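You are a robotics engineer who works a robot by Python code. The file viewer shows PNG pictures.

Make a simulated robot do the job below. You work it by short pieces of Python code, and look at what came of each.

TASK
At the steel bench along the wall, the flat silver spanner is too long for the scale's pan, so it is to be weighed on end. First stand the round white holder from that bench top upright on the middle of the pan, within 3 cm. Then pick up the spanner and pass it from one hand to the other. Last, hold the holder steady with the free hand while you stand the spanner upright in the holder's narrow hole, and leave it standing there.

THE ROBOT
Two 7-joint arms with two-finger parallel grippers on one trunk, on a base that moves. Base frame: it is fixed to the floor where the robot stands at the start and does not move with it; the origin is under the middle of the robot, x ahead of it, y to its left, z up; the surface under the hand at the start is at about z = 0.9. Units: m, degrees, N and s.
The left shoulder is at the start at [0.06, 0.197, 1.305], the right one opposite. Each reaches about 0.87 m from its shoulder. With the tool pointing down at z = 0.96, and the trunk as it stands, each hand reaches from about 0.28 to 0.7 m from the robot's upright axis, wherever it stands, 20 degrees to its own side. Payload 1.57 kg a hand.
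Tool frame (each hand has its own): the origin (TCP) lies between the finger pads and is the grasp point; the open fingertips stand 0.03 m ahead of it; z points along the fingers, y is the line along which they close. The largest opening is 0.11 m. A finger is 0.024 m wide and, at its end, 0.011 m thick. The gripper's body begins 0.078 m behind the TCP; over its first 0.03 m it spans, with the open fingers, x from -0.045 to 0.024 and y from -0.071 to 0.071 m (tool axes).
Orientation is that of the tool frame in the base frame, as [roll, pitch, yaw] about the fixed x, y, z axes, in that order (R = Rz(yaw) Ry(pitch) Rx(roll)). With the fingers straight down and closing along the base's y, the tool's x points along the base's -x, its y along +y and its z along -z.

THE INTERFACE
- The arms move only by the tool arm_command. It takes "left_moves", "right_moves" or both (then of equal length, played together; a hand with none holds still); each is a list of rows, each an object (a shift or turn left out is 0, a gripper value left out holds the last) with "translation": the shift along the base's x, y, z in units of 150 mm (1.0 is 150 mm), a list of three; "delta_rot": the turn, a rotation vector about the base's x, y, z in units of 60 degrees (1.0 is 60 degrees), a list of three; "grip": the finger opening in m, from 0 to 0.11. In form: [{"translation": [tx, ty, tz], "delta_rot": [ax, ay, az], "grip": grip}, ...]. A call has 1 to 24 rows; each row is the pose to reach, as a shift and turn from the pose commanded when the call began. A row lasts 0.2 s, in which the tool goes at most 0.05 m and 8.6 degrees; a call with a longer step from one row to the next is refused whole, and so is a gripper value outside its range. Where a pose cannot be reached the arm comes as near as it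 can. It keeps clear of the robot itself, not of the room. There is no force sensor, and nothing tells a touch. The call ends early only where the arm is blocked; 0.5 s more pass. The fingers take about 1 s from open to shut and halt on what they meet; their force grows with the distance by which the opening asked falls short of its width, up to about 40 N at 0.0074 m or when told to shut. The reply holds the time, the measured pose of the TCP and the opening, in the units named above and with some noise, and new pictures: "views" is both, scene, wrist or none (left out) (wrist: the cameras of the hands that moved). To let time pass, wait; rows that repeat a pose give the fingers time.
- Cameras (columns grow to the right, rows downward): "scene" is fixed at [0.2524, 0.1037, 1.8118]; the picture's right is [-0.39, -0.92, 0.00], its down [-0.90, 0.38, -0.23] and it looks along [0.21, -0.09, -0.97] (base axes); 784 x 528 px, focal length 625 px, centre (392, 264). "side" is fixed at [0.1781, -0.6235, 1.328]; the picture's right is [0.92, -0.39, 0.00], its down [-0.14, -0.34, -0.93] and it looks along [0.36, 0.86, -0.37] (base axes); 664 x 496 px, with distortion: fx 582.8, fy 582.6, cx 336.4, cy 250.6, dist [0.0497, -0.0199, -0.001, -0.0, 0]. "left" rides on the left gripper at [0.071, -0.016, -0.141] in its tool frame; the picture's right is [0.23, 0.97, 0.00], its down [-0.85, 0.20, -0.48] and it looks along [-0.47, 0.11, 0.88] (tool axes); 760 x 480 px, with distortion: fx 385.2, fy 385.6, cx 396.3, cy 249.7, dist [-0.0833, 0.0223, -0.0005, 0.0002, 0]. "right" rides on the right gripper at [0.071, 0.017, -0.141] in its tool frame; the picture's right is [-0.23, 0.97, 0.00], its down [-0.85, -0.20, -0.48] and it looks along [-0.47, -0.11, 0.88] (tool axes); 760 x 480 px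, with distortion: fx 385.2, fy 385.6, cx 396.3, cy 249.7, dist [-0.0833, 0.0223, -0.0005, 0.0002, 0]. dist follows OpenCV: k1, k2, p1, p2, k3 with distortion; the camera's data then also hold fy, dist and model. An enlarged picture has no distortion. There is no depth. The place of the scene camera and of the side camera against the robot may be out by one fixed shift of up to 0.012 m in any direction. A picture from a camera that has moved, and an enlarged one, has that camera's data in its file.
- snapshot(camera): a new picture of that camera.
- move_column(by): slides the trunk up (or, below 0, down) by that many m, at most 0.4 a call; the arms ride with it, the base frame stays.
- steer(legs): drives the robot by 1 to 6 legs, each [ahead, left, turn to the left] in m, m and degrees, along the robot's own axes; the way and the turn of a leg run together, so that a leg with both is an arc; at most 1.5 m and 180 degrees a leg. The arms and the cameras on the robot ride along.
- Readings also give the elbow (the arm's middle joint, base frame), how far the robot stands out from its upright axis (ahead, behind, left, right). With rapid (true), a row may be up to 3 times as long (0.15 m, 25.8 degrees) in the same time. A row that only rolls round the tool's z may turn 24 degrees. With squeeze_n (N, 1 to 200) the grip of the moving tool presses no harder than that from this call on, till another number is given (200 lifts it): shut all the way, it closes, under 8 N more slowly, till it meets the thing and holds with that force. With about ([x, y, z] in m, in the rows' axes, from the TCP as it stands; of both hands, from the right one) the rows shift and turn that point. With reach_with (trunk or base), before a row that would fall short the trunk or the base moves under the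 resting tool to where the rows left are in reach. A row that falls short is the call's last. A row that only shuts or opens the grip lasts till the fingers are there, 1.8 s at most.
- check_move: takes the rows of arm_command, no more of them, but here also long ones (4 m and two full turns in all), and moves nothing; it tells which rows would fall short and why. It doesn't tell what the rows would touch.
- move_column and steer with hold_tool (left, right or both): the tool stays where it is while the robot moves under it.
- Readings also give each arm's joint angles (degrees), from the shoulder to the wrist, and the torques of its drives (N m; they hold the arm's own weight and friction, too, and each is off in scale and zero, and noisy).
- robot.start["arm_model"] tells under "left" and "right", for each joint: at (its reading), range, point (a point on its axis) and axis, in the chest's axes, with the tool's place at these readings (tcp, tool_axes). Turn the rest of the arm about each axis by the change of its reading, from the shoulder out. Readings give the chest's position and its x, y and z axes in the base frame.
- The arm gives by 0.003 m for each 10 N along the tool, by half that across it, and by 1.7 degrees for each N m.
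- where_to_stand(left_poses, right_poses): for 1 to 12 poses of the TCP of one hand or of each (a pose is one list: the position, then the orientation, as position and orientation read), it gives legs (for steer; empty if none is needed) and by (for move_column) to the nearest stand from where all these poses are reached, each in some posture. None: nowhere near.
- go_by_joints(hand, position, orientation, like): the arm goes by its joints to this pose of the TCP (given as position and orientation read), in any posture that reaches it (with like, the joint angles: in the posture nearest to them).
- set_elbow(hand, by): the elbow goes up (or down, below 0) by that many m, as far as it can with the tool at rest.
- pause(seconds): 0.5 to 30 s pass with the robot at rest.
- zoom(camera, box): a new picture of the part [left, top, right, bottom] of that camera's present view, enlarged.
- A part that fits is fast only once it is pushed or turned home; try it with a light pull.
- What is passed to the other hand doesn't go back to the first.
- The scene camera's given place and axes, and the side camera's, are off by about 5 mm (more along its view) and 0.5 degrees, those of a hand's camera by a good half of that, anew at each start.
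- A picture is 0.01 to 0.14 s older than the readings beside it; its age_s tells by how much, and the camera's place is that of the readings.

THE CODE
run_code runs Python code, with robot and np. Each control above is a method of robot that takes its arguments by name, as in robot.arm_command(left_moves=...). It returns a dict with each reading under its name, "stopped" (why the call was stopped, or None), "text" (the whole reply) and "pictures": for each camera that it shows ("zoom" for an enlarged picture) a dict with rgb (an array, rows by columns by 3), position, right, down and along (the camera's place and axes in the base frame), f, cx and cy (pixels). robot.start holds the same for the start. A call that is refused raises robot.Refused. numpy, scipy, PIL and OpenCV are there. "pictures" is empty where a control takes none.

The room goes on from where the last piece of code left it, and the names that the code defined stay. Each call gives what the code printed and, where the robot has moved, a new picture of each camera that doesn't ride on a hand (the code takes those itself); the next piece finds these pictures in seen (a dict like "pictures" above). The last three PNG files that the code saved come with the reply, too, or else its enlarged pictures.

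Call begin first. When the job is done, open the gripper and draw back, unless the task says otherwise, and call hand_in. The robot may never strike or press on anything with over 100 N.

Request:
begin()

```text
The code runs in /workdir/runs/start0.
time: 0.0
left_position: [0.5544, 0.268, 1.1984]
left_orientation: [180.0, -0.2, 179.9]
left_finger_gap: 0.1101
left_joint angles: [3.5, 33.6, -6.8, 81.9, 4.1, 64.6, -10.9]
left_joint torques: [0.24, -14.6, -0.63, -7.17, -0.04, 0.11, 0.03]
left_elbow: [0.2623, 0.2137, 1.5446]
right_position: [0.5007, -0.0949, 1.1922]
right_orientation: [-179.9, 0.0, 179.9]
right_finger_gap: 0.1098
right_joint angles: [-15.9, 25.7, -3.6, 96.0, 1.8, 58.2, 11.7]
right_joint torques: [0.48, -12.96, -0.4, -5.67, 0.04, 0.04, 0.01]
right_elbow: [0.219, -0.1544, 1.5715]
trunk travel left (down, up): [-0.8, 0.19]
robot x, y, heading: [-0.0014, 0.0013, 0.0]
stands out: [0.599, 0.289, 0.339, 0.279]
chest position: [0.0038, 0.0001, 1.304]
chest axes: [[1.0, 0.0, -0.0026], [0.0, 1.0, -0.0006], [0.0026, 0.0006, 1.0]]
at 0 s; pictures: scene, side
```

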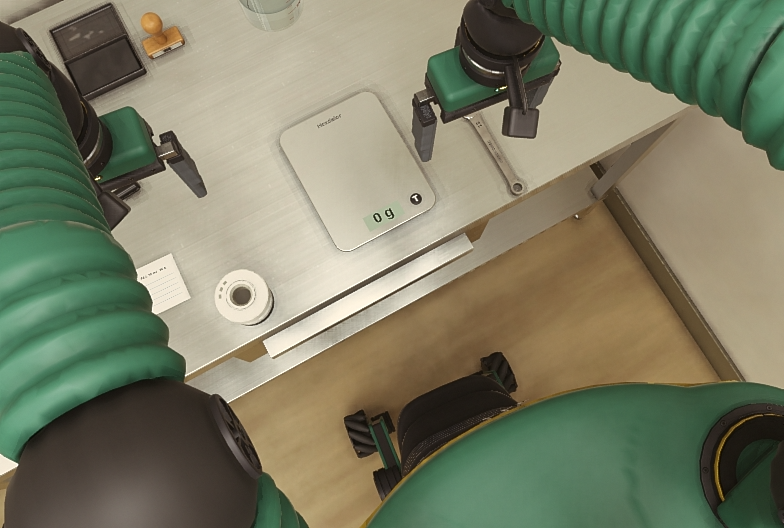

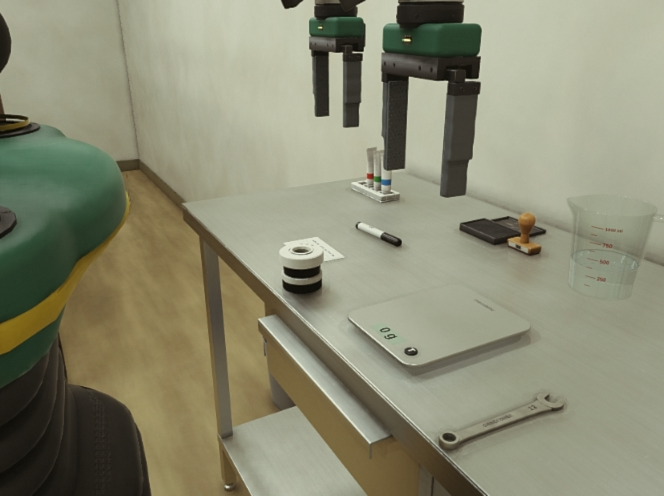

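```python
import json, cv2
from PIL import Image
print(robot.start.keys())
print({k:(v if k!='pictures' else None) for k,v in robot.start.items() if k not in ('text',)})
for k,p in robot.start['pictures'].items():
    print(k,{a:b for a,b in p.items() if a!='rgb'})
L=robot.snapshot(camera='left'); R=robot.snapshot(camera='right')
print(L['text'])
for n,s in (('left',L),('right',R)):
    p=s['pictures'][n]; print({a:b for a,b in p.items() if a!='rgb'})
    Image.fromarray(p['rgb']).save(n+'.png')
```

```text
dict_keys(['stopped', 'text', 'time', 'left_position', 'left_orientation', 'left_finger_gap', 'left_joint angles', 'left_joint torques', 'left_elbow', 'right_position', 'right_orientation', 'right_finger_gap', 'right_joint angles', 'right_joint torques', 'right_elbow', 'trunk travel left (down, up)', 'robot x, y, heading', 'stands out', 'chest position', 'chest axes', 'pictures', 'arm_model'])
{'stopped': None, 'time': 0.0, 'left_position': [0.5544, 0.268, 1.1984], 'left_orientation': [180.0, -0.2, 179.9], 'left_finger_gap': 0.1101, 'left_joint angles': [3.5, 33.6, -6.8, 81.9, 4.1, 64.6, -10.9], 'left_joint torques': [0.24, -14.6, -0.63, -7.17, -0.04, 0.11, 0.03], 'left_elbow': [0.2623, 0.2137, 1.5446], 'right_position': [0.5007, -0.0949, 1.1922], 'right_orientation': [-179.9, 0.0, 179.9], 'right_finger_gap': 0.1098, 'right_joint angles': [-15.9, 25.7, -3.6, 96.0, 1.8, 58.2, 11.7], 'right_joint torques': [0.48, -12.96, -0.4, -5.67, 0.04, 0.04, 0.01], 'right_elbow': [0.219, -0.1544, 1.5715], 'trunk travel left (down, up)': [-0.8, 0.19], 'robot x, y, heading': [-0.0014, 0.0013, 0.0], 'stands out': [0.599, 0.289, 0.339, 0.279], 'chest position': [0.0038, 0.0001, 1.304], 'chest axes': [[1.0, 0.0, -0.0026], [0.0, 1.0, -0.0006], [0.0026, 0.0006, 1.0]], 'pictures': None, 'arm_model':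 {'left': {'at': [3.54, 33.61, -6.75, 81.91, 4.14, 64.63, -10.94], 'range': [[-129.0, 129.0], [-18.0, 155.0], [-147.0, 147.0], [2.0, 147.0], [-164.0, 164.0], [-115.0, 115.0], [-172.0, 172.0]], 'point': [[0.0569, 0.1965, -0.0988], [0.0567, 0.1964, 0.0012], [0.1079, 0.1995, 0.079], [0.2567, 0.2128, 0.2409], [0.3599, 0.2302, 0.231], [0.547, 0.2663, 0.1416], [0.5472, 0.2664, 0.0716]], 'axis': [[-0.0026, -0.0006, 1.0], [-0.0617, 0.9981, 0.0004], [-0.5503, -0.0337, -0.8343], [-0.1592, 0.9851, 0.0653], [-0.889, -0.1718, 0.4246], [-0.1898, 0.9818, -0.0001], [-0.0042, -0.0007, 1.0]], 'slides': [False, False, False, False, False, False, False], 'tcp': [0.548, 0.2665, -0.1014], 'tool_axes': [[-1.0, 0.0, -0.0042], [0.0, 1.0, 0.0007], [0.0042, 0.0007, -1.0]]}, 'right': {'at': [-15.92, 25.7, -3.63, 96.04, 1.83, 58.23, 11.69], 'range': [[-129.0, 129.0], [-18.0, 155.0], [-147.0, 147.0], [2.0, 147.0], [-164.0, 164.0], [-115.0, 115.0], [-172.0, 172.0]], 'point': [[0.0569, -0.1979, -0.099], [0.0567, -0.198, 0.001], [0.0953, -0.1869, 0.0851], [0.2168, -0.1546, 0.266], [0.3174, -0.1327, 0.2444], [0.493, -0.0964, 0.1344], [0.4933, -0.0963, 0.0644]], 'axis': [[0.0026, 0.0006, -1.0], [-0.2742, 0.9617, -0.0001], [0.4147, 0.1184, 0.9022], [-0.2188, 0.9754, -0.0274], [0.8347, 0.1725, -0.523], [-0.2025, 0.9793, -0.0001], [0.004, 0.0007, -1.0]], 'slides': [False, False, False, False, False, False, False], 'tcp': [0.494, -0.0962, -0.1086], 'tool_axes': [[-1.0, 0.0, -0.004], [0.0, 1.0, 0.0007], [0.004, 0.0007, -1.0]]}}}
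scene {'position': array([0.2524, 0.1037, 1.8118]), 'right': array([-0.3881, -0.9216,  0.    ]), 'down': array([-0.8963,  0.3775, -0.2325]), 'along': array([ 0.2143, -0.0902, -0.9726]), 'f': 625.1, 'cx': 392.0, 'cy': 264.0, 'age_s': 0.123}
right {'position': array([ 0.4298, -0.079 ,  1.3323]), 'right': array([ 2.264e-01,  9.740e-01, -7.000e-04]), 'down': array([ 0.8558, -0.1985,  0.4776]), 'along': array([ 0.4651, -0.1087, -0.8785]), 'f': 385.2, 'cx': 396.3, 'cy': 249.7, 'fy': 385.6, 'dist': array([-0.0833,  0.0223, -0.0005,  0.0002,  0.    ]), 'model': 'radial', 'age_s': 0.043}
left {'position': array([0.4821, 0.2511, 1.3385]), 'right': array([-2.276e-01,  9.737e-01,  1.000e-04]), 'down': array([0.8558, 0.2   , 0.477 ]), 'along': array([ 0.4645,  0.1085, -0.8789]), 'f': 385.2, 'cx': 396.3, 'cy': 249.7, 'fy': 385.6, 'dist': array([-0.0833,  0.0223, -0.0005,  0.0002,  0.    ]), 'model': 'radial', 'age_s': 0.033}
side {'position': array([ 0.1781, -0.6235,  1.328 ]), 'right': array([ 0.9215, -0.3884,  0.    ]), 'down': array([-0.1446, -0.3432, -0.9281]), 'along': array([ 0.3605,  0.8552, -0.3724]), 'f': 582.8, 'cx': 336.4, 'cy': 250.6, 'fy': 582.6, 'dist': array([ 0.0497, -0.0199, -0.001 , -0.    ,  0.    ]), 'model': 'radial', 'age_s': 0.114}
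taken
{'position': array([0.4821, 0.2511, 1.3385]), 'right': array([-2.276e-01,  9.737e-01,  1.000e-04]), 'down': array([0.8558, 0.2   , 0.477 ]), 'along': array([ 0.4645,  0.1085, -0.8789]), 'f': 385.2, 'cx': 396.3, 'cy': 249.7, 'fy': 385.6, 'dist': array([-0.0833,  0.0223, -0.0005,  0.0002,  0.    ]), 'model': 'radial', 'age_s': 0.033}
{'position': array([ 0.4298, -0.079 ,  1.3323]), 'right': array([ 2.264e-01,  9.740e-01, -7.000e-04]), 'down': array([ 0.8558, -0.1985,  0.4776]), 'along': array([ 0.4651, -0.1087, -0.8785]), 'f': 385.2, 'cx': 396.3, 'cy': 249.7, 'fy': 385.6, 'dist': array([-0.0833,  0.0223, -0.0005,  0.0002,  0.    ]), 'model': 'radial', 'age_s': 0.043}
at 0 s; pictures: left.png, right.png
```

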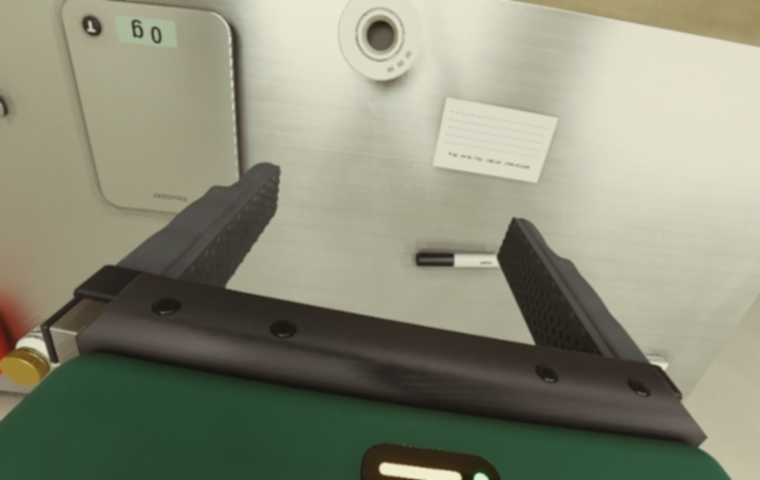

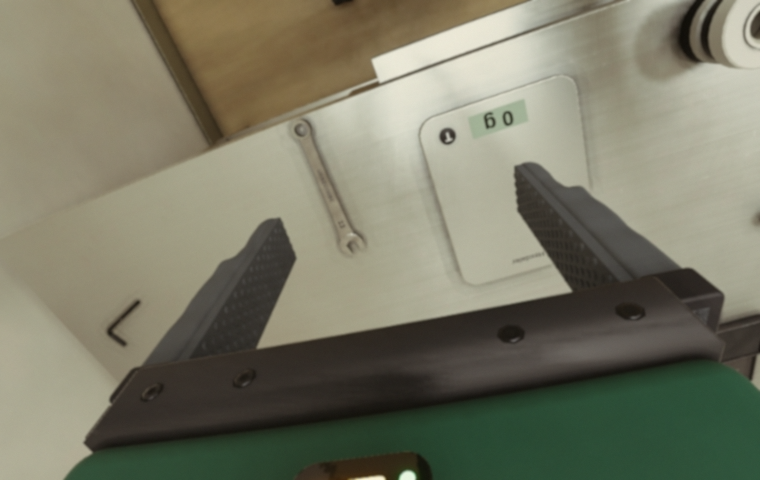

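```python
from scipy.spatial.transform import Rotation as Rot
np.set_printoptions(precision=4,suppress=True)
def ray(p,uv):
    u,v=uv
    if 'dist' in p and p['dist'] is not None:
        K=np.array([[p['f'],0,p['cx']],[0,p.get('fy',p['f']),p['cy']],[0,0,1]])
        x,y=cv2.undistortPoints(np.array([[[u,v]]],float),K,np.array(p['dist'],float))[0,0]
    else:
        x=(u-p['cx'])/p['f']; y=(v-p['cy'])/p.get('fy',p['f'])
    d=x*np.array(p['right'])+y*np.array(p['down'])+np.array(p['along'])
    return np.array(p['position']),d/np.linalg.norm(d)
def onz(p,uv,z):
    o,d=ray(p,uv); return o+d*(z-o[2])/d[2]
def proj(p,P):
    P=np.atleast_2d(P)-np.array(p['position'])
    c=np.stack([P@p['right'],P@p['down'],P@p['along']],1)
    K=np.array([[p['f'],0,p['cx']],[0,p.get('fy',p['f']),p['cy']],[0,0,1]])
    d=np.array(p['dist'],float) if 'dist' in p else np.zeros(5)
    return cv2.projectPoints(c,np.zeros(3),np.zeros(3),K,d)[0][:,0]
def tri(*obs):
    A=np.zeros((3,3));b=np.zeros(3);rs=[]
    for p,uv in obs:
        o,d=ray(p,uv);M=np.eye(3)-np.outer(d,d);A+=M;b+=M@o;rs.append((o,d))
    X=np.linalg.solve(A,b)
    return X,[float(np.round(np.linalg.norm(np.cross(X-o,d)),4)) for o,d in rs]
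def zoom(cam,box,name=None):
    r=robot.zoom(camera=cam,box=list(box)); p=r['pictures']['zoom']
    if name: Image.fromarray(p['rgb']).save(name+'.png')
    return p
def snap(cam,name=None):
    p=robot.snapshot(camera=cam)['pictures'][cam]
    if name: Image.fromarray(p['rgb']).save(name+'.png')
    return p
S0=robot.start['pictures']
z1=zoom('side',[252,220,352,310],'a')
z2=zoom('side',[420,365,590,470],'b')
z3=zoom('left',[320,0,440,100],'c')
for z in (z1,z2,z3): print(z['rgb'].shape,{a:b for a,b in z.items() if a!='rgb'})
```

```text
(498, 664, 3) {'position': array([ 0.1781, -0.6235,  1.328 ]), 'right': array([ 0.9215, -0.3884,  0.    ]), 'down': array([-0.1446, -0.3432, -0.9281]), 'along': array([ 0.3605,  0.8552, -0.3724]), 'f': 3224.5, 'cx': 522.1, 'cy': 169.3, 'age_s': 0.114}
(498, 664, 3) {'position': array([ 0.1781, -0.6235,  1.328 ]), 'right': array([ 0.9215, -0.3884,  0.    ]), 'down': array([-0.1446, -0.3432, -0.9281]), 'along': array([ 0.3605,  0.8552, -0.3724]), 'f': 2302.0, 'cx': -328.2, 'cy': -405.9, 'age_s': 0.114}
(479, 760, 3) {'position': array([0.4821, 0.2511, 1.3385]), 'right': array([-0.2276,  0.9737,  0.0001]), 'down': array([0.8558, 0.2   , 0.477 ]), 'along': array([ 0.4645,  0.1085, -0.8789]), 'f': 1724.3, 'cx': 455.9, 'cy': 1156.3, 'age_s': 0.033}
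at 0 s; pictures: a.png, b.png, c.png
```

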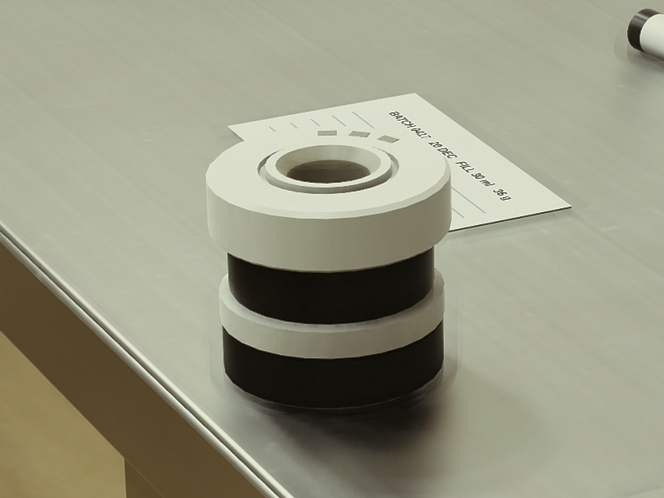

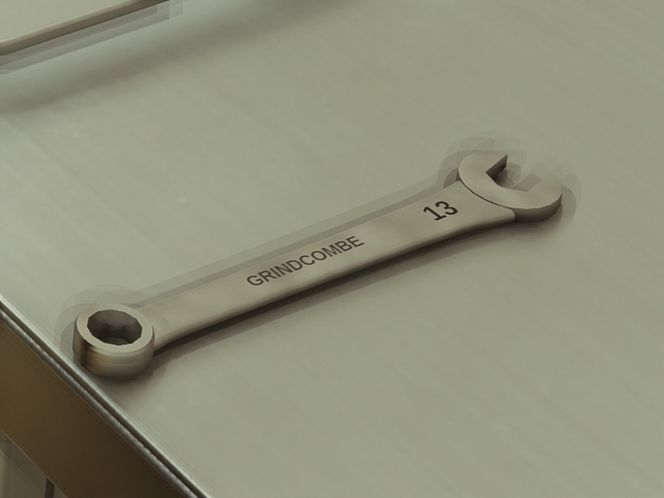

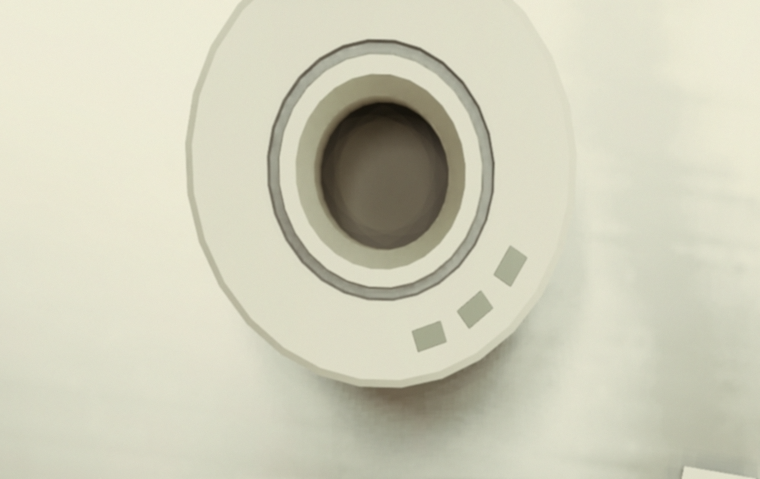

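```python
z4=zoom('scene',[204,262,284,332],'a')
z5=zoom('right',[270,105,390,270],'b')
z6=zoom('scene',[260,75,460,265],'c')
for z in (z4,z5,z6): print(z['rgb'].shape,{a:b for a,b in z.items() if a!='rgb'})
```

```text
(528, 784, 3) {'position': array([0.2524, 0.1037, 1.8118]), 'right': array([-0.3881, -0.9216,  0.    ]), 'down': array([-0.8963,  0.3775, -0.2325]), 'along': array([ 0.2143, -0.0902, -0.9726]), 'f': 4715.3, 'cx': 1508.3, 'cy': 15.1, 'age_s': 0.123}
(479, 760, 3) {'position': array([ 0.4298, -0.079 ,  1.3323]), 'right': array([ 0.2264,  0.974 , -0.0007]), 'down': array([ 0.8558, -0.1985,  0.4776]), 'along': array([ 0.4651, -0.1087, -0.8785]), 'f': 1099.0, 'cx': 572.7, 'cy': 420.5, 'age_s': 0.043}
(528, 784, 3) {'position': array([0.2524, 0.1037, 1.8118]), 'right': array([-0.3881, -0.9216,  0.    ]), 'down': array([-0.8963,  0.3775, -0.2325]), 'along': array([ 0.2143, -0.0902, -0.9726]), 'f': 1737.2, 'cx': 480.9, 'cy': 525.2, 'age_s': 0.123}
at 0 s; pictures: a.png, b.png, c.png
```

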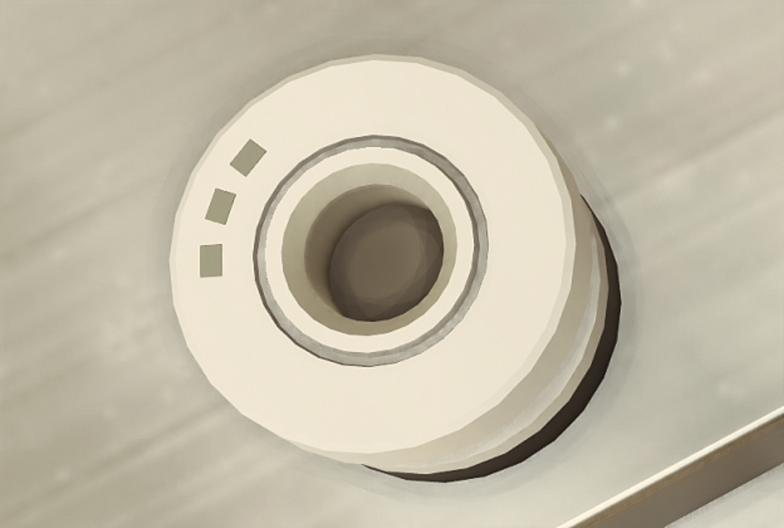

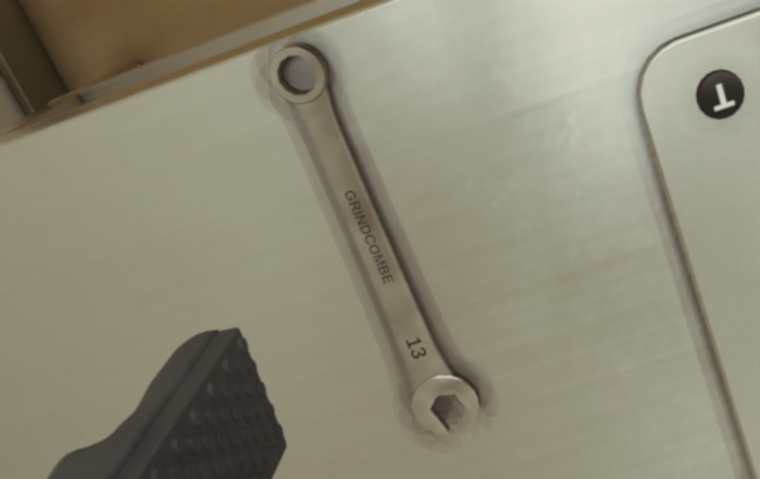

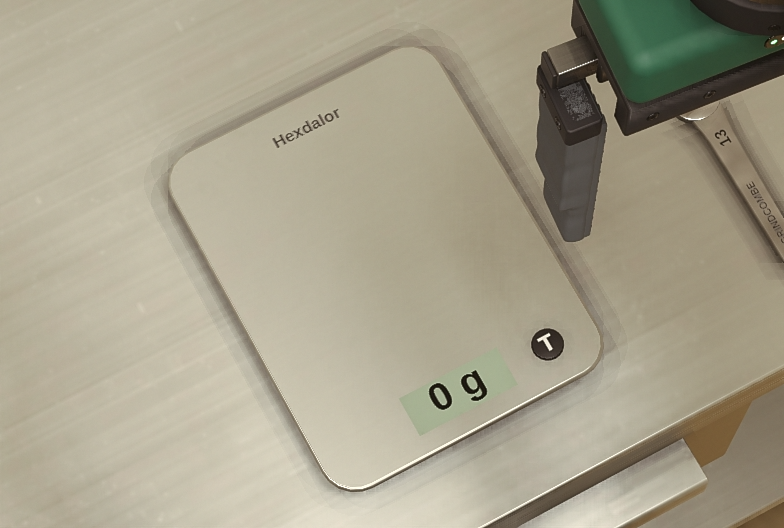

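```python
print('holder top',tri((z1,(328,165)),(z3,(380,170)),(z4,(370,250))))
print('holder top L+scene',tri((z1,(328,165)),(z3,(380,170))),tri((z1,(328,165)),(z4,(370,250))))
Ht=tri((z1,(328,165)),(z3,(380,170)),(z4,(370,250)))[0]
for nm,a,b in (('outer',(170,255),(576,252)),('chamfer',(281,250),(458,250)),('hole',(304,252),(444,252))):
    print(nm,np.linalg.norm(onz(z4,a,Ht[2])-onz(z4,b,Ht[2])))
for nm,a,b in (('outer',(186,160),(576,160)),('chamfer',(296,170),(466,170)),('hole',(320,175),(449,175))):
    print(nm,np.linalg.norm(onz(z3,a,Ht[2])-onz(z3,b,Ht[2])))
print('ring',tri((z2,(114,327)),(z5,(297,73)),(S0['scene'],(517,187))))
print('13',tri((z2,(440,210)),(z5,(416,348)),(z6,(722,137))))
print('T',tri((z5,(720,94)),(z6,(547,344)),(S0['side'],(411,350)),(S0['left'],(91,25))))
print('Hex',tri((z6,(307,127)),(S0['side'],(484,304)),(S0['left'],(170,197))))
print('paper',tri((z1,(415,94)),(S0['left'],(538,182))),tri((z1,(571,207)),(S0['left'],(433,166)),(S0['scene'],(171,253))))
```

```text
holder top (array([0.4774, 0.2346, 0.9657]), [0.0013, 0.0007, 0.0017])
holder top L+scene (array([0.4768, 0.2354, 0.9653]), [0.0004, 0.0004]) (array([0.4772, 0.2338, 0.9662]), [0.0014, 0.0014])
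outer 0.07397925837430015
chamfer 0.03227033782205368
hole 0.02552200368247916
outer 0.07303049257656748
chamfer 0.03191026454544609
hole 0.024243382622082373
ring (array([ 0.4875, -0.2011,  0.9081]), [0.0004, 0.0025, 0.0027])
13 (array([ 0.607 , -0.1916,  0.9052]), [0.0002, 0.0025, 0.0024])
T (array([ 0.5271, -0.0486,  0.9204]), [0.0022, 0.0025, 0.0005, 0.0008])
Hex (array([0.6964, 0.0238, 0.9195]), [0.0023, 0.0009, 0.0017])
paper (array([0.5863, 0.4502, 0.8982]), [0.0002, 0.0002]) (array([0.5963, 0.3206, 0.9001]), [0.0018, 0.0009, 0.0022])
at 0 s; pictures: none, as the robot has not moved
```

```python
zs=0.920
# edge points of the scale top in z6
for nm,pts in dict(left=[(175,203),(325,474)],right=[(438,62),(598,335)],far=[(186,155),(400,48)],near=[(372,486),(588,374)]).items():
    print(nm,[onz(z6,p,zs) for p in pts])
print('ring',onz(z5,(297,73),0.908),'w',np.linalg.norm(onz(z5,(270,78),0.908)-onz(z5,(325,68),0.908)))
print('jaw',onz(z5,(446,405),0.906),'w',np.linalg.norm(onz(z5,(412,410),0.906)-onz(z5,(479,396),0.906)),'tips',onz(z5,(447,434),0.906),onz(z5,(473,421),0.906))
print('side',onz(z2,(114,327),0.908),onz(z2,(510,180),0.906))
state={'r':robot.start}
def RR(o): return Rot.from_euler('xyz',o,degrees=True)
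def pose(h):
    r=state['r']; return np.array(r[h+'_position']),RR(r[h+'_orientation'])
def show(r=None,keys=('position','orientation','finger_gap','joint angles')):
    r=r or state['r']
    print('t',r.get('time'),'stopped',r.get('stopped'))
    for h in ('left','right'): print(' ',h,*[r[h+'_'+k] for k in keys])
def upd(r):
    if 'left_position' in r: state['r']=r
    if r.get('stopped'): print('STOPPED',r['stopped'])
    return r
def rows_for(h,tg,n,ease=True):
    p0,R0=pose(h); p1,R1,g=tg
    dp=np.zeros(3) if p1 is None else np.array(p1)-p0
    rv=np.zeros(3) if R1 is None else (R1*R0.inv()).as_rotvec(degrees=True)
    out=[]
    for i in range(1,n+1):
        s=i/n
        if ease and n>2: s=0.5*s+0.5*(0.5-0.5*np.cos(np.pi*s))
        row={'translation':(dp*s/0.15).tolist(),'delta_rot':(rv*s/60).tolist()}
        if g is not None: row['grip']=g
        out.append(row)
    return out
def need(h,tg,step,rstep):
    p0,R0=pose(h); p1,R1,g=tg
    d=0 if p1 is None else np.linalg.norm(np.array(p1)-p0)
    a=0 if R1 is None else np.degrees((R1*R0.inv()).magnitude())
    return max(1,int(np.ceil(d/step)),int(np.ceil(a/rstep)))
def mv(left=None,right=None,step=0.03,rstep=6,check=False,**kw):
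    T={h:t for h,t in (('left',left),('right',right)) if t is not None}
    n=max(need(h,t,step,rstep) for h,t in T.items())
    if check:
        r=robot.check_move(**{h+'_moves':rows_for(h,t,min(n,24)) for h,t in T.items()}); print(r['text']); return r
    while n>24:
        f=20/n; sub={}
        for h,(p1,R1,g) in T.items():
            p0,R0=pose(h)
            sub[h]=(None if p1 is None else p0+(np.array(p1)-p0)*f, None if R1 is None else Rot.from_rotvec((R1*R0.inv()).as_rotvec()*f)*R0,g)
        r=upd(robot.arm_command(**{h+'_moves':rows_for(h,t,20) for h,t in sub.items()},**kw))
        if r.get('stopped'): return r
        n=max(need(h,t,step,rstep) for h,t in T.items())
    return upd(robot.arm_command(**{h+'_moves':rows_for(h,t,n) for h,t in T.items()},**kw))
def grip(h,g,**kw):
    return upd(robot.arm_command(**{h+'_moves':[{'grip':g}]},**kw))
def tool(z,x):
    z=np.array(z,float);z/=np.linalg.norm(z);x=np.array(x,float);x-=z*(x@z);x/=np.linalg.norm(x)
    return Rot.from_matrix(np.stack([x,np.cross(z,x),z],1))
def down(yaw=0): return Rot.from_euler('z',yaw,degrees=True)*tool([0,0,-1],[-1,0,0])
mv(left=([0.615,0.01,0.975],down(0),None),right=([0.52,-0.28,1.15],down(0),None),check=True)
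```

```text
left [array([0.6831, 0.1057, 0.92  ]), array([0.5068, 0.0865, 0.92  ])]
right [array([ 0.7057, -0.0609,  0.92  ]), array([ 0.5219, -0.0786,  0.92  ])]
far [array([0.7076, 0.09  , 0.92  ]), array([ 0.7221, -0.0445,  0.92  ])]
near [array([0.491, 0.066, 0.92 ]), array([ 0.5037, -0.0647,  0.92  ])]
ring [ 0.4866 -0.1987  0.908 ] w 0.021380533917865114
jaw [ 0.6354 -0.1841  0.906 ] w 0.030512911940688194 tips [ 0.6495 -0.1877  0.906 ] [ 0.6458 -0.1747  0.906 ]
side [ 0.4872 -0.2013  0.908 ] [ 0.6352 -0.1892  0.906 ]
every row is in reach
at 0 s; pictures: scene, side
```

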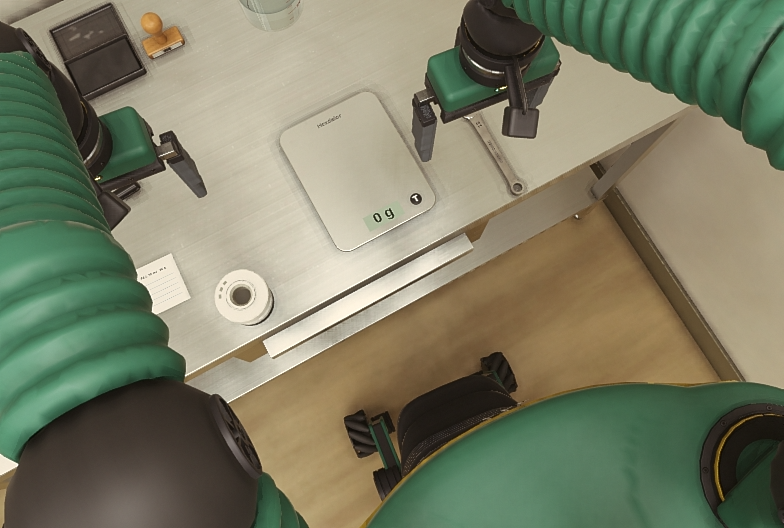

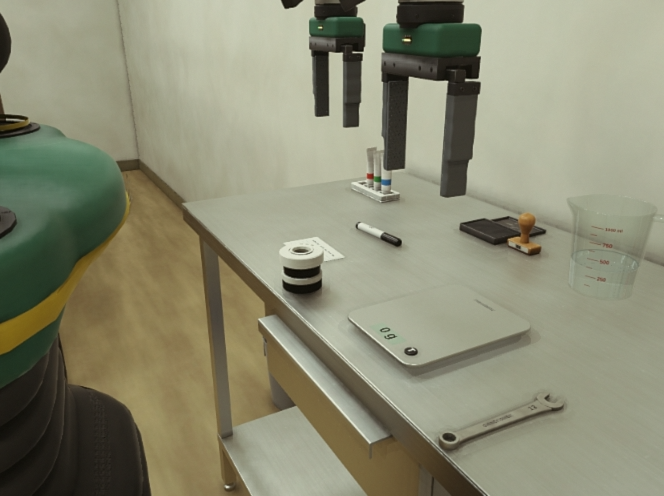

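```python
r=mv(left=([0.477,0.235,1.05],down(0),0.11),right=([0.53,-0.24,1.12],down(5),0.06)); show()
pl=snap('left','a'); pr=snap('right','b')
print(proj(pl,Ht))
```

```text
t 2.5 stopped None
  left [0.4752, 0.2357, 1.049] [180.0, -0.2, 179.9] 0.1101 [1.2, 36.7, -4.9, 109.8, 5.4, 33.7, -9.6]
  right [0.5287, -0.2401, 1.1216] [180.0, 0.0, -174.9] 0.06 [2.2, 35.3, -4.3, 94.9, 3.3, 49.7, -12.9]
[[396.4931 182.0833]]
at 2 s; pictures: scene, side, a.png, b.png
```

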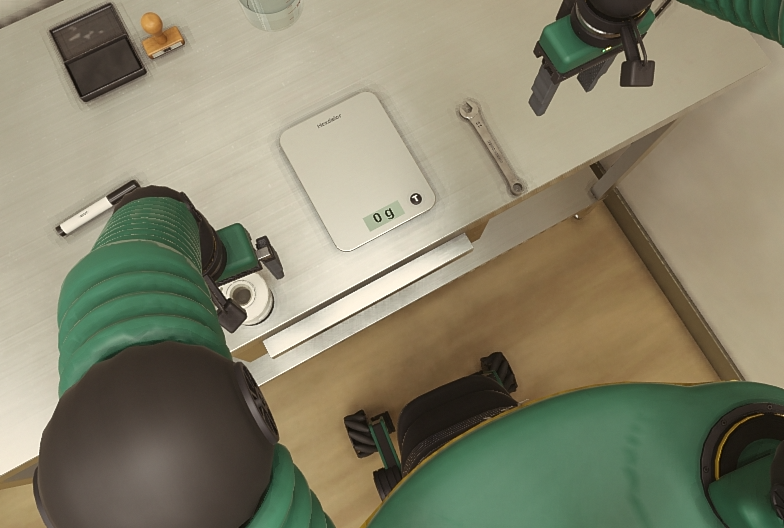

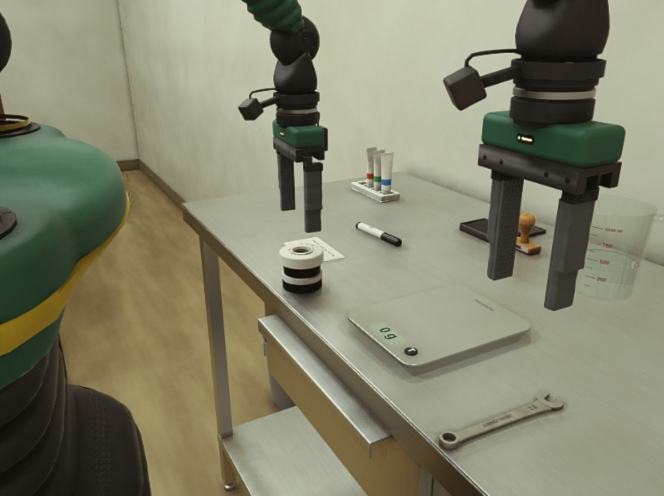

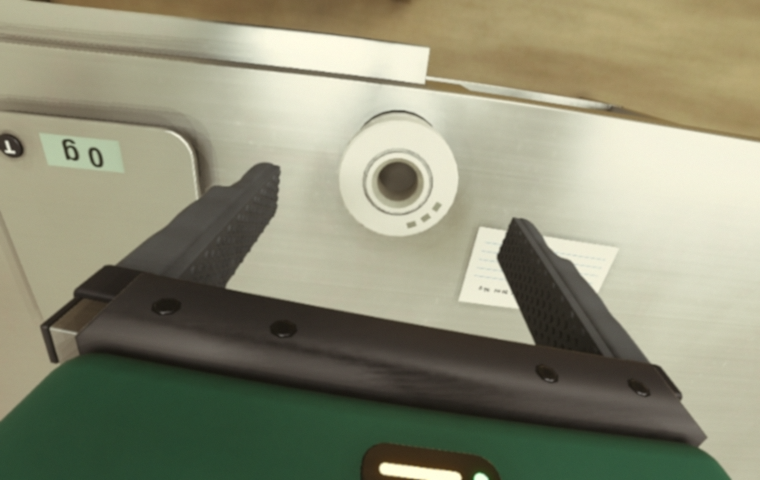

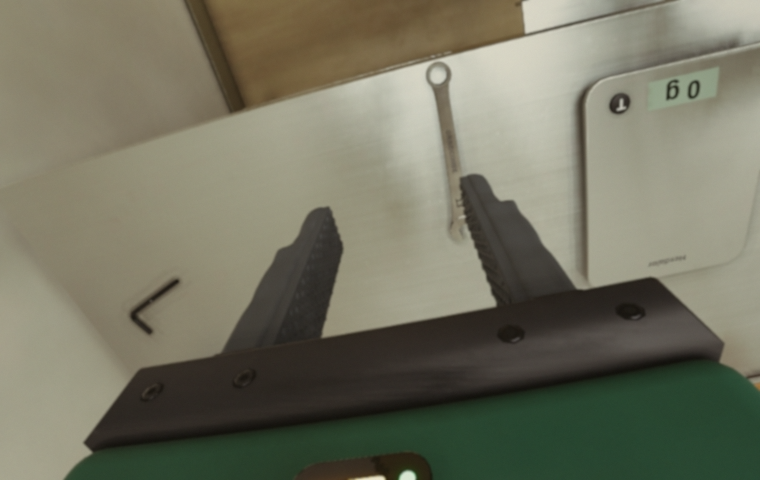

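```python
print(onz(pl,(398,180),0.9655))
r=mv(left=([0.4765,0.2355,0.960],down(0),0.11),step=0.015); show()
snap('left','a')
r=grip('left',0.0,squeeze_n=20); show()
pl=snap('left','b'); z=zoom('side',[240,190,370,310],'c')
```

```text
[0.476  0.2352 0.9655]
t 4.2 stopped None
  left [0.4745, 0.2346, 0.9624] [179.8, 0.3, -180.0] 0.1101 [2.1, 49.7, -3.4, 107.5, 6.3, 22.4, -10.1]
  right [0.5287, -0.24, 1.1214] [180.0, 0.0, -174.9] 0.06 [2.2, 35.3, -4.2, 95.0, 3.3, 49.7, -12.9]
t 6.5 stopped None
  left [0.4746, 0.2342, 0.9625] [179.9, 0.3, -179.9] 0.0728 [2.2, 49.7, -3.3, 107.5, 6.3, 22.5, -10.1]
  right [0.529, -0.2399, 1.1213] [180.0, 0.0, -174.9] 0.06 [2.2, 35.3, -4.2, 95.0, 3.3, 49.7, -12.9]
at 7 s; pictures: scene, side, a.png, b.png, c.png
```

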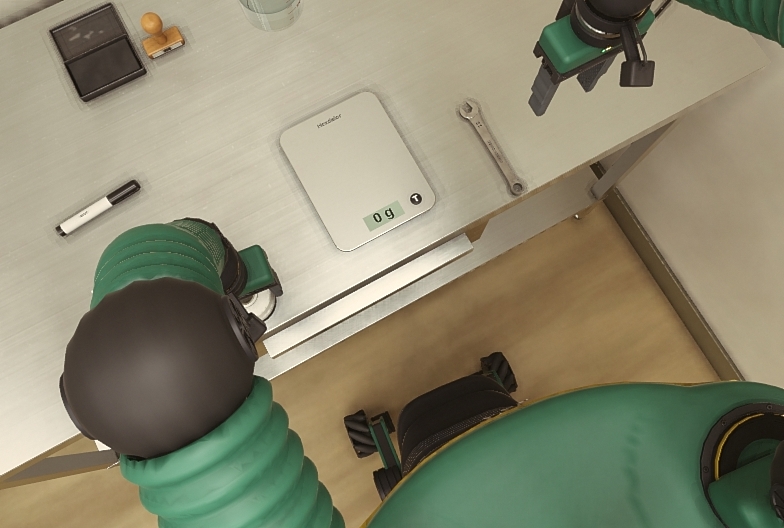

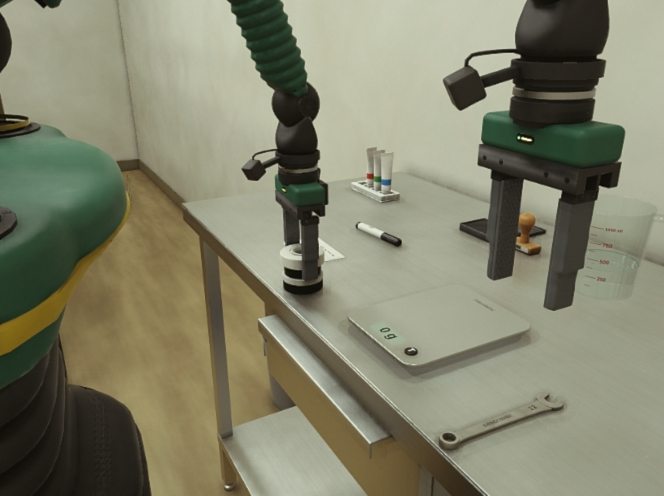

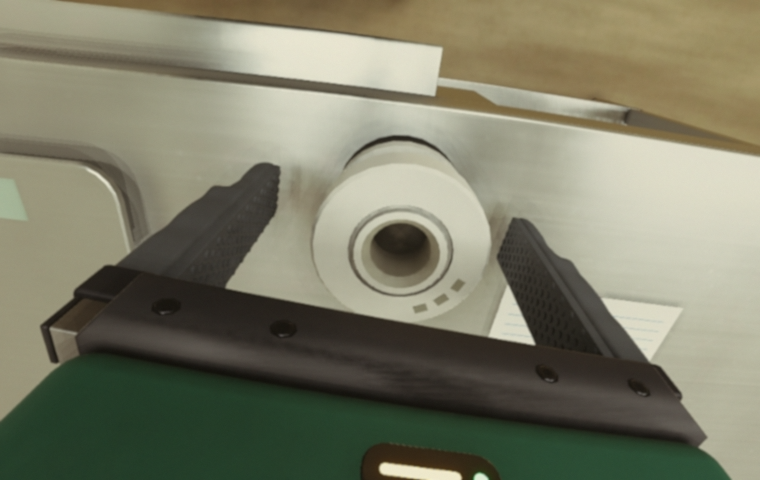

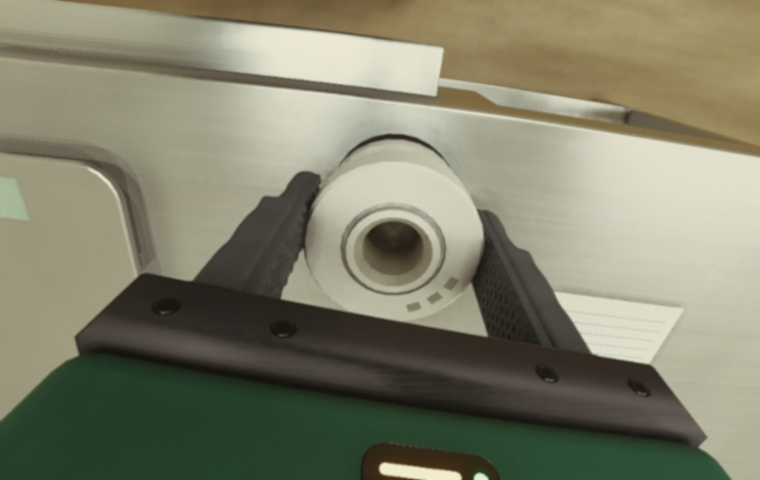

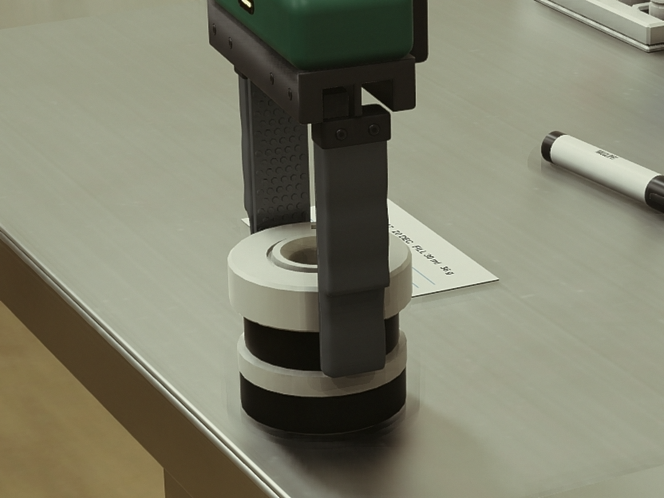

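```python
r=mv(left=([0.4746,0.2342,1.03],down(0),None),step=0.015); show()
snap('left','a')
r=mv(left=([0.612,0.013,1.03],down(0),None),step=0.025); show()
r=mv(left=([0.612,0.013,0.994],down(0),None),step=0.01); show()
pl=snap('left','b'); z=zoom('side',[335,230,545,390],'c')
```

```text
t 8.1 stopped None
  left [0.475, 0.2334, 1.0334] [179.9, 0.3, -179.9] 0.0728 [1.4, 39.0, -4.5, 110.1, 5.4, 30.6, -9.4]
  right [0.5291, -0.2399, 1.1212] [180.0, 0.0, -174.9] 0.06 [2.2, 35.3, -4.2, 94.9, 3.3, 49.7, -12.9]
t 11.2 stopped None
  left [0.6142, 0.0127, 1.0274] [180.0, -0.4, -179.8] 0.0178 [-20.7, 65.7, -5.1, 55.1, 5.6, 59.5, 15.9]
  right [0.5289, -0.2412, 1.1205] [180.0, 0.0, -174.9] 0.06 [2.2, 35.2, -4.2, 95.1, 3.3, 49.6, -12.9]
t 13.2 stopped None
  left [0.6119, 0.0131, 0.994] [-180.0, 0.1, 179.8] 0.0004 [-20.7, 68.7, -4.8, 55.9, 5.6, 55.3, 15.4]
  right [0.5288, -0.2412, 1.1206] [180.0, 0.0, -174.9] 0.06 [2.2, 35.2, -4.2, 95.1, 3.3, 49.6, -12.9]
at 13 s; pictures: scene, side, a.png, b.png, c.png
```

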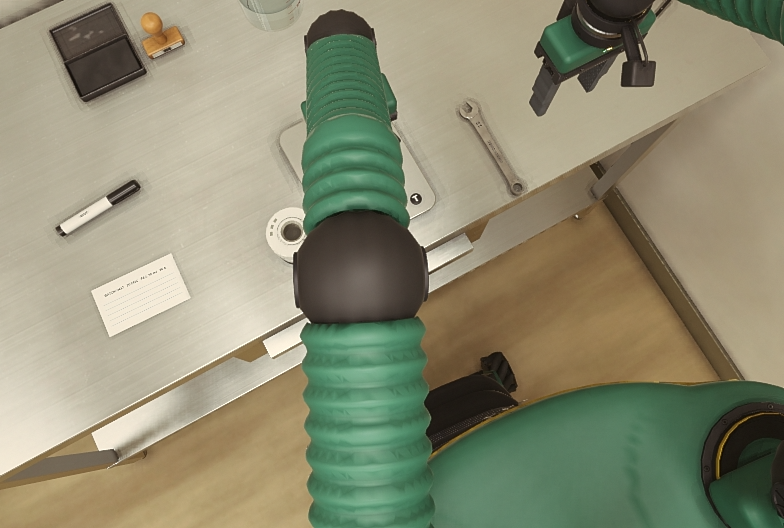

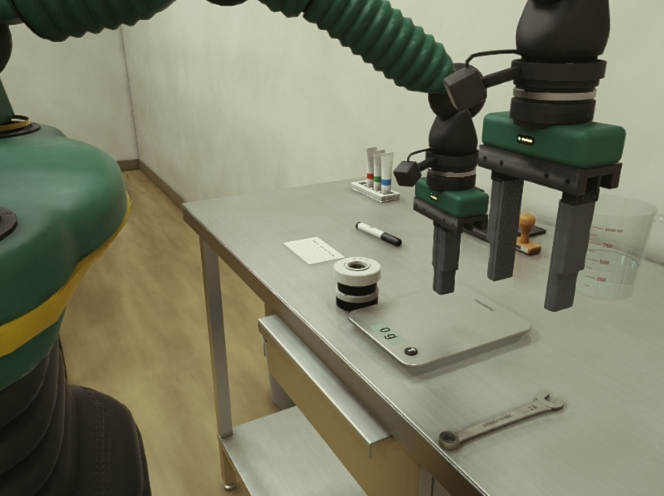

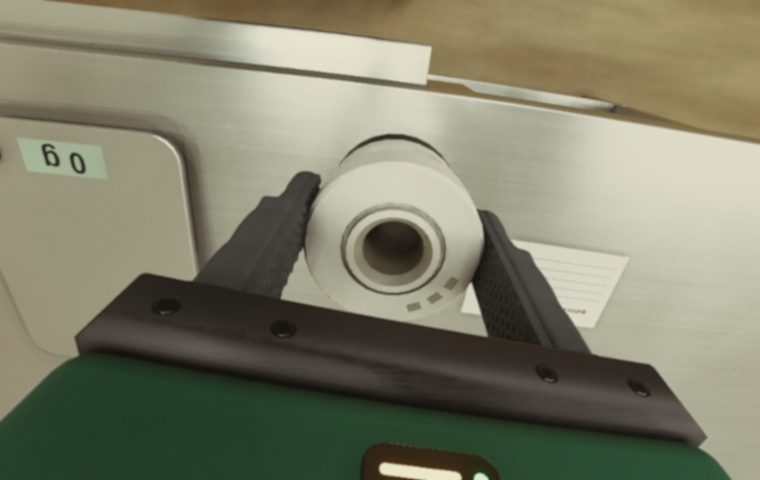

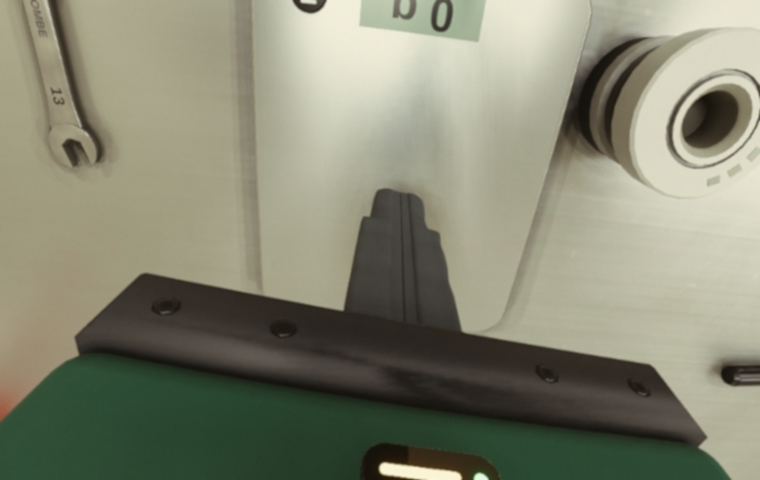

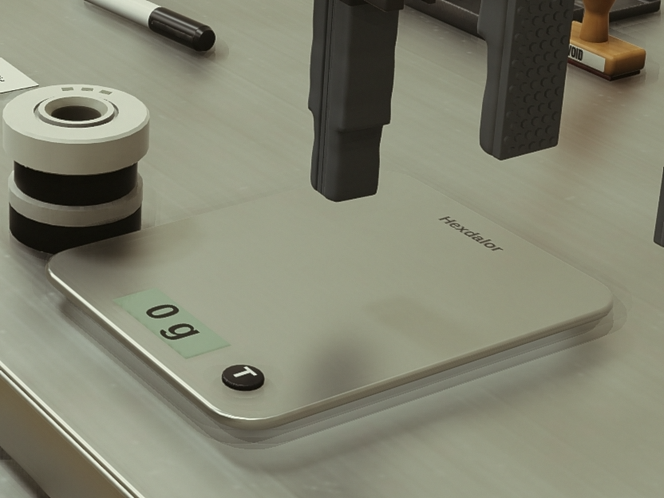

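```python
print(state['r']['text'])
LOG=[]
def upd(r):
    if 'left_position' in r: state['r']=r; LOG.append({k:v for k,v in r.items() if k!='pictures'})
    if r.get('stopped'): print('STOPPED',r['stopped'])
    return r
r=mv(left=([0.612,0.013,1.07],down(0),0.11),step=0.02)
r=mv(left=([0.54,0.14,1.07],down(0),0.11),step=0.025); show()
pl=snap('left','a'); zs1=zoom('side',[310,240,410,325],'b')
print(tri((snap('side'),(411,350)),(pl,(91,25))))
```

```text
time: 13.2
left_position: [0.6119, 0.0131, 0.994]
left_orientation: [-180.0, 0.1, 179.8]
left_finger_gap: 0.0004
left_joint angles: [-20.7, 68.7, -4.8, 55.9, 5.6, 55.3, 15.4]
left_joint torques: [0.65, -19.5, -0.08, -6.65, 0.01, -0.05, -0.07]
left_elbow: [0.3439, 0.0932, 1.3828]
right_position: [0.5288, -0.2412, 1.1206]
right_orientation: [180.0, 0.0, -174.9]
right_finger_gap: 0.06
right_joint angles: [2.2, 35.2, -4.2, 95.1, 3.3, 49.6, -12.9]
right_joint torques: [0.39, -14.3, -0.44, -5.48, 0.03, 0.04, -0.01]
right_elbow: [0.2667, -0.2071, 1.5393]
left joints allow a turn about the tool's z of: [210.0, -60.0]
trunk travel left (down, up): [-0.8, 0.19]
robot x, y, heading: [-0.0014, 0.0013, 0.0]
stands out: [0.661, 0.289, 0.282, 0.3]
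chest position: [0.003, -0.0012, 1.3037]
chest axes: [[1.0, 0.0, -0.0031], [0.0, 1.0, 0.0009], [0.0031, -0.0009, 1.0]]
t 16.8 stopped None
  left [0.5403, 0.1398, 1.071] [-179.9, 0.0, -179.9] 0.1102 [-10.3, 42.5, -5.0, 92.6, 4.9, 44.8, 3.0]
  right [0.5292, -0.2406, 1.1205] [180.0, 0.0, -174.9] 0.06 [2.2, 35.2, -4.2, 95.1, 3.3, 49.6, -12.9]
(array([ 0.505 , -0.0746,  0.9376]), [0.0059, 0.0059])
at 17 s; pictures: scene, side, a.png, b.png
```

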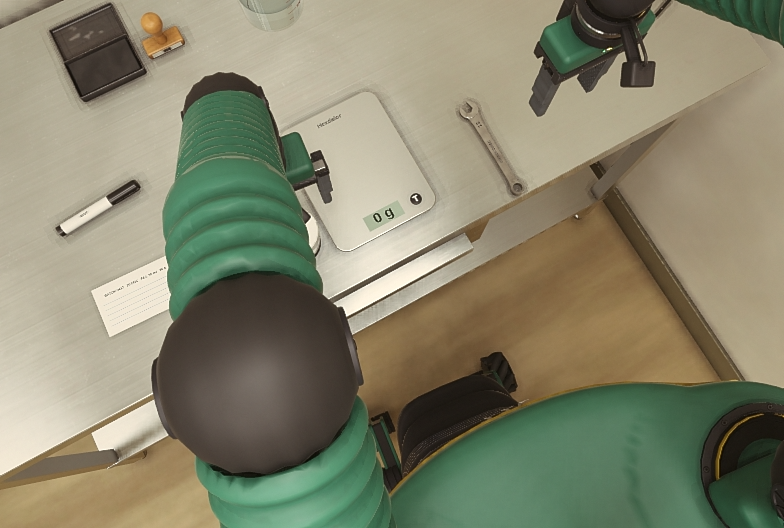

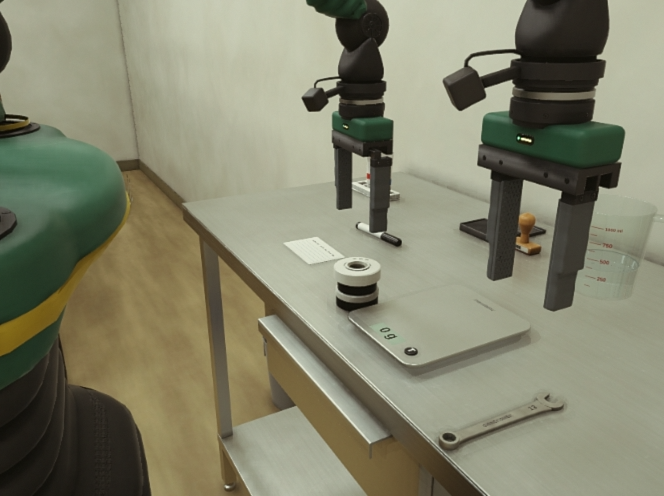

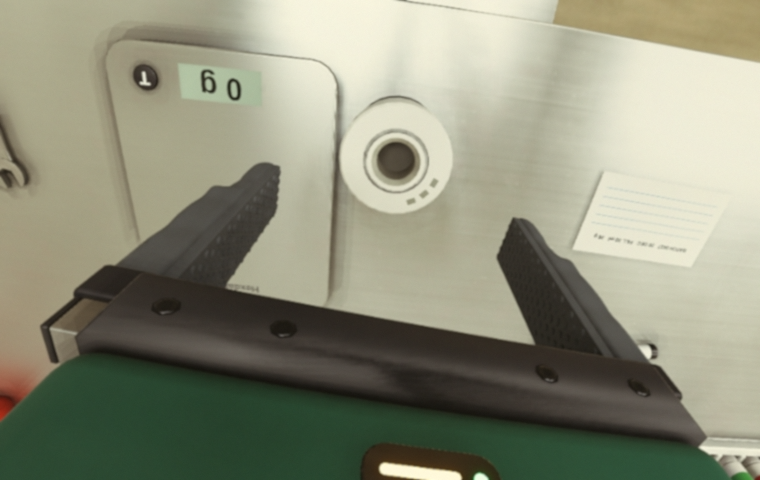

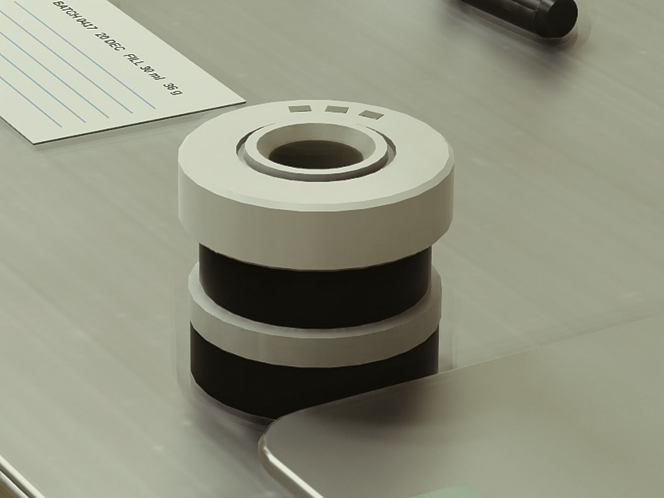

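```python
H2,res=tri((pl,(396,160)),(zs1,(317,146))); print(H2,res,onz(pl,(396,160),0.9655))
H2=onz(pl,(396,160),0.9655)
tg=np.array([H2[0],H2[1]-0.001,0.960])
r=mv(left=(tg+[0,0,0.04],down(0),0.1),step=0.015)
r=mv(left=(tg,down(0),0.1),step=0.01); show()
r=mv(left=(tg,down(0),0.1),step=0.01); show()
snap('left','a')
r=grip('left',0.0,squeeze_n=200); show(); print(r['left_joint torques'])
p0=pose('left')[0]; print(p0)
r=mv(left=(p0+[0,0,0.01],None,None),step=0.004); show(); print(r['left_joint torques'])
r=upd(robot.pause(seconds=2)); show(); print(r['left_joint torques'])
pl=snap('left','b'); z=zoom('side',[300,210,420,330],'c')
```

```text
[0.5359 0.1398 0.9658] [0.0001, 0.0001] [0.5361 0.1397 0.9655]
t 20.0 stopped None
  left [0.5345, 0.1391, 0.9608] [180.0, -0.2, 180.0] 0.1002 [-9.6, 56.6, -3.7, 90.8, 5.7, 32.7, 2.7]
  right [0.5293, -0.2406, 1.1204] [180.0, 0.0, -174.9] 0.06 [2.2, 35.2, -4.2, 95.1, 3.3, 49.6, -12.9]
t 20.6 stopped None
  left [0.5375, 0.1395, 0.9594] [-179.9, 0.3, -180.0] 0.1002 [-9.4, 56.8, -3.5, 90.5, 5.8, 32.3, 2.5]
  right [0.5293, -0.2406, 1.1204] [180.0, 0.0, -174.9] 0.06 [2.2, 35.2, -4.2, 95.1, 3.3, 49.6, -12.9]
t 21.6 stopped None
  left [0.5374, 0.1399, 0.9593] [179.8, 0.3, 179.9] 0.0722 [-9.9, 56.8, -4.0, 90.5, 5.6, 32.4, 3.0]
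  right [0.5292, -0.2407, 1.1205] [180.0, 0.0, -174.9] 0.06 [2.2, 35.2, -4.2, 95.1, 3.3, 49.6, -12.9]
[0.3, -16.69, -0.21, -6.21, 0.03, 0.1, -0.04]
[0.5374 0.1399 0.9593]
t 22.7 stopped None
  left [0.5373, 0.1385, 0.9699] [179.8, 0.3, 180.0] 0.0722 [-10.1, 55.3, -4.1, 91.3, 5.5, 33.2, 3.1]
  right [0.5294, -0.2406, 1.1204] [180.0, 0.0, -174.9] 0.06 [2.2, 35.2, -4.2, 95.1, 3.3, 49.6, -12.9]
[-0.01, -17.06, -0.43, -5.54, 0.0, 0.05, 0.02]
t 24.7 stopped None
  left [0.5373, 0.1385, 0.9699] [179.8, 0.3, 180.0] 0.0722 [-10.1, 55.3, -4.1, 91.3, 5.5, 33.1, 3.1]
  right [0.5293, -0.2405, 1.1204] [180.0, 0.0, -174.9] 0.06 [2.2, 35.2, -4.2, 95.1, 3.3, 49.6, -12.9]
[-0.01, -16.77, -0.87, -5.83, -0.01, 0.08, 0.02]
at 25 s; pictures: scene, side, a.png, b.png, c.png
```

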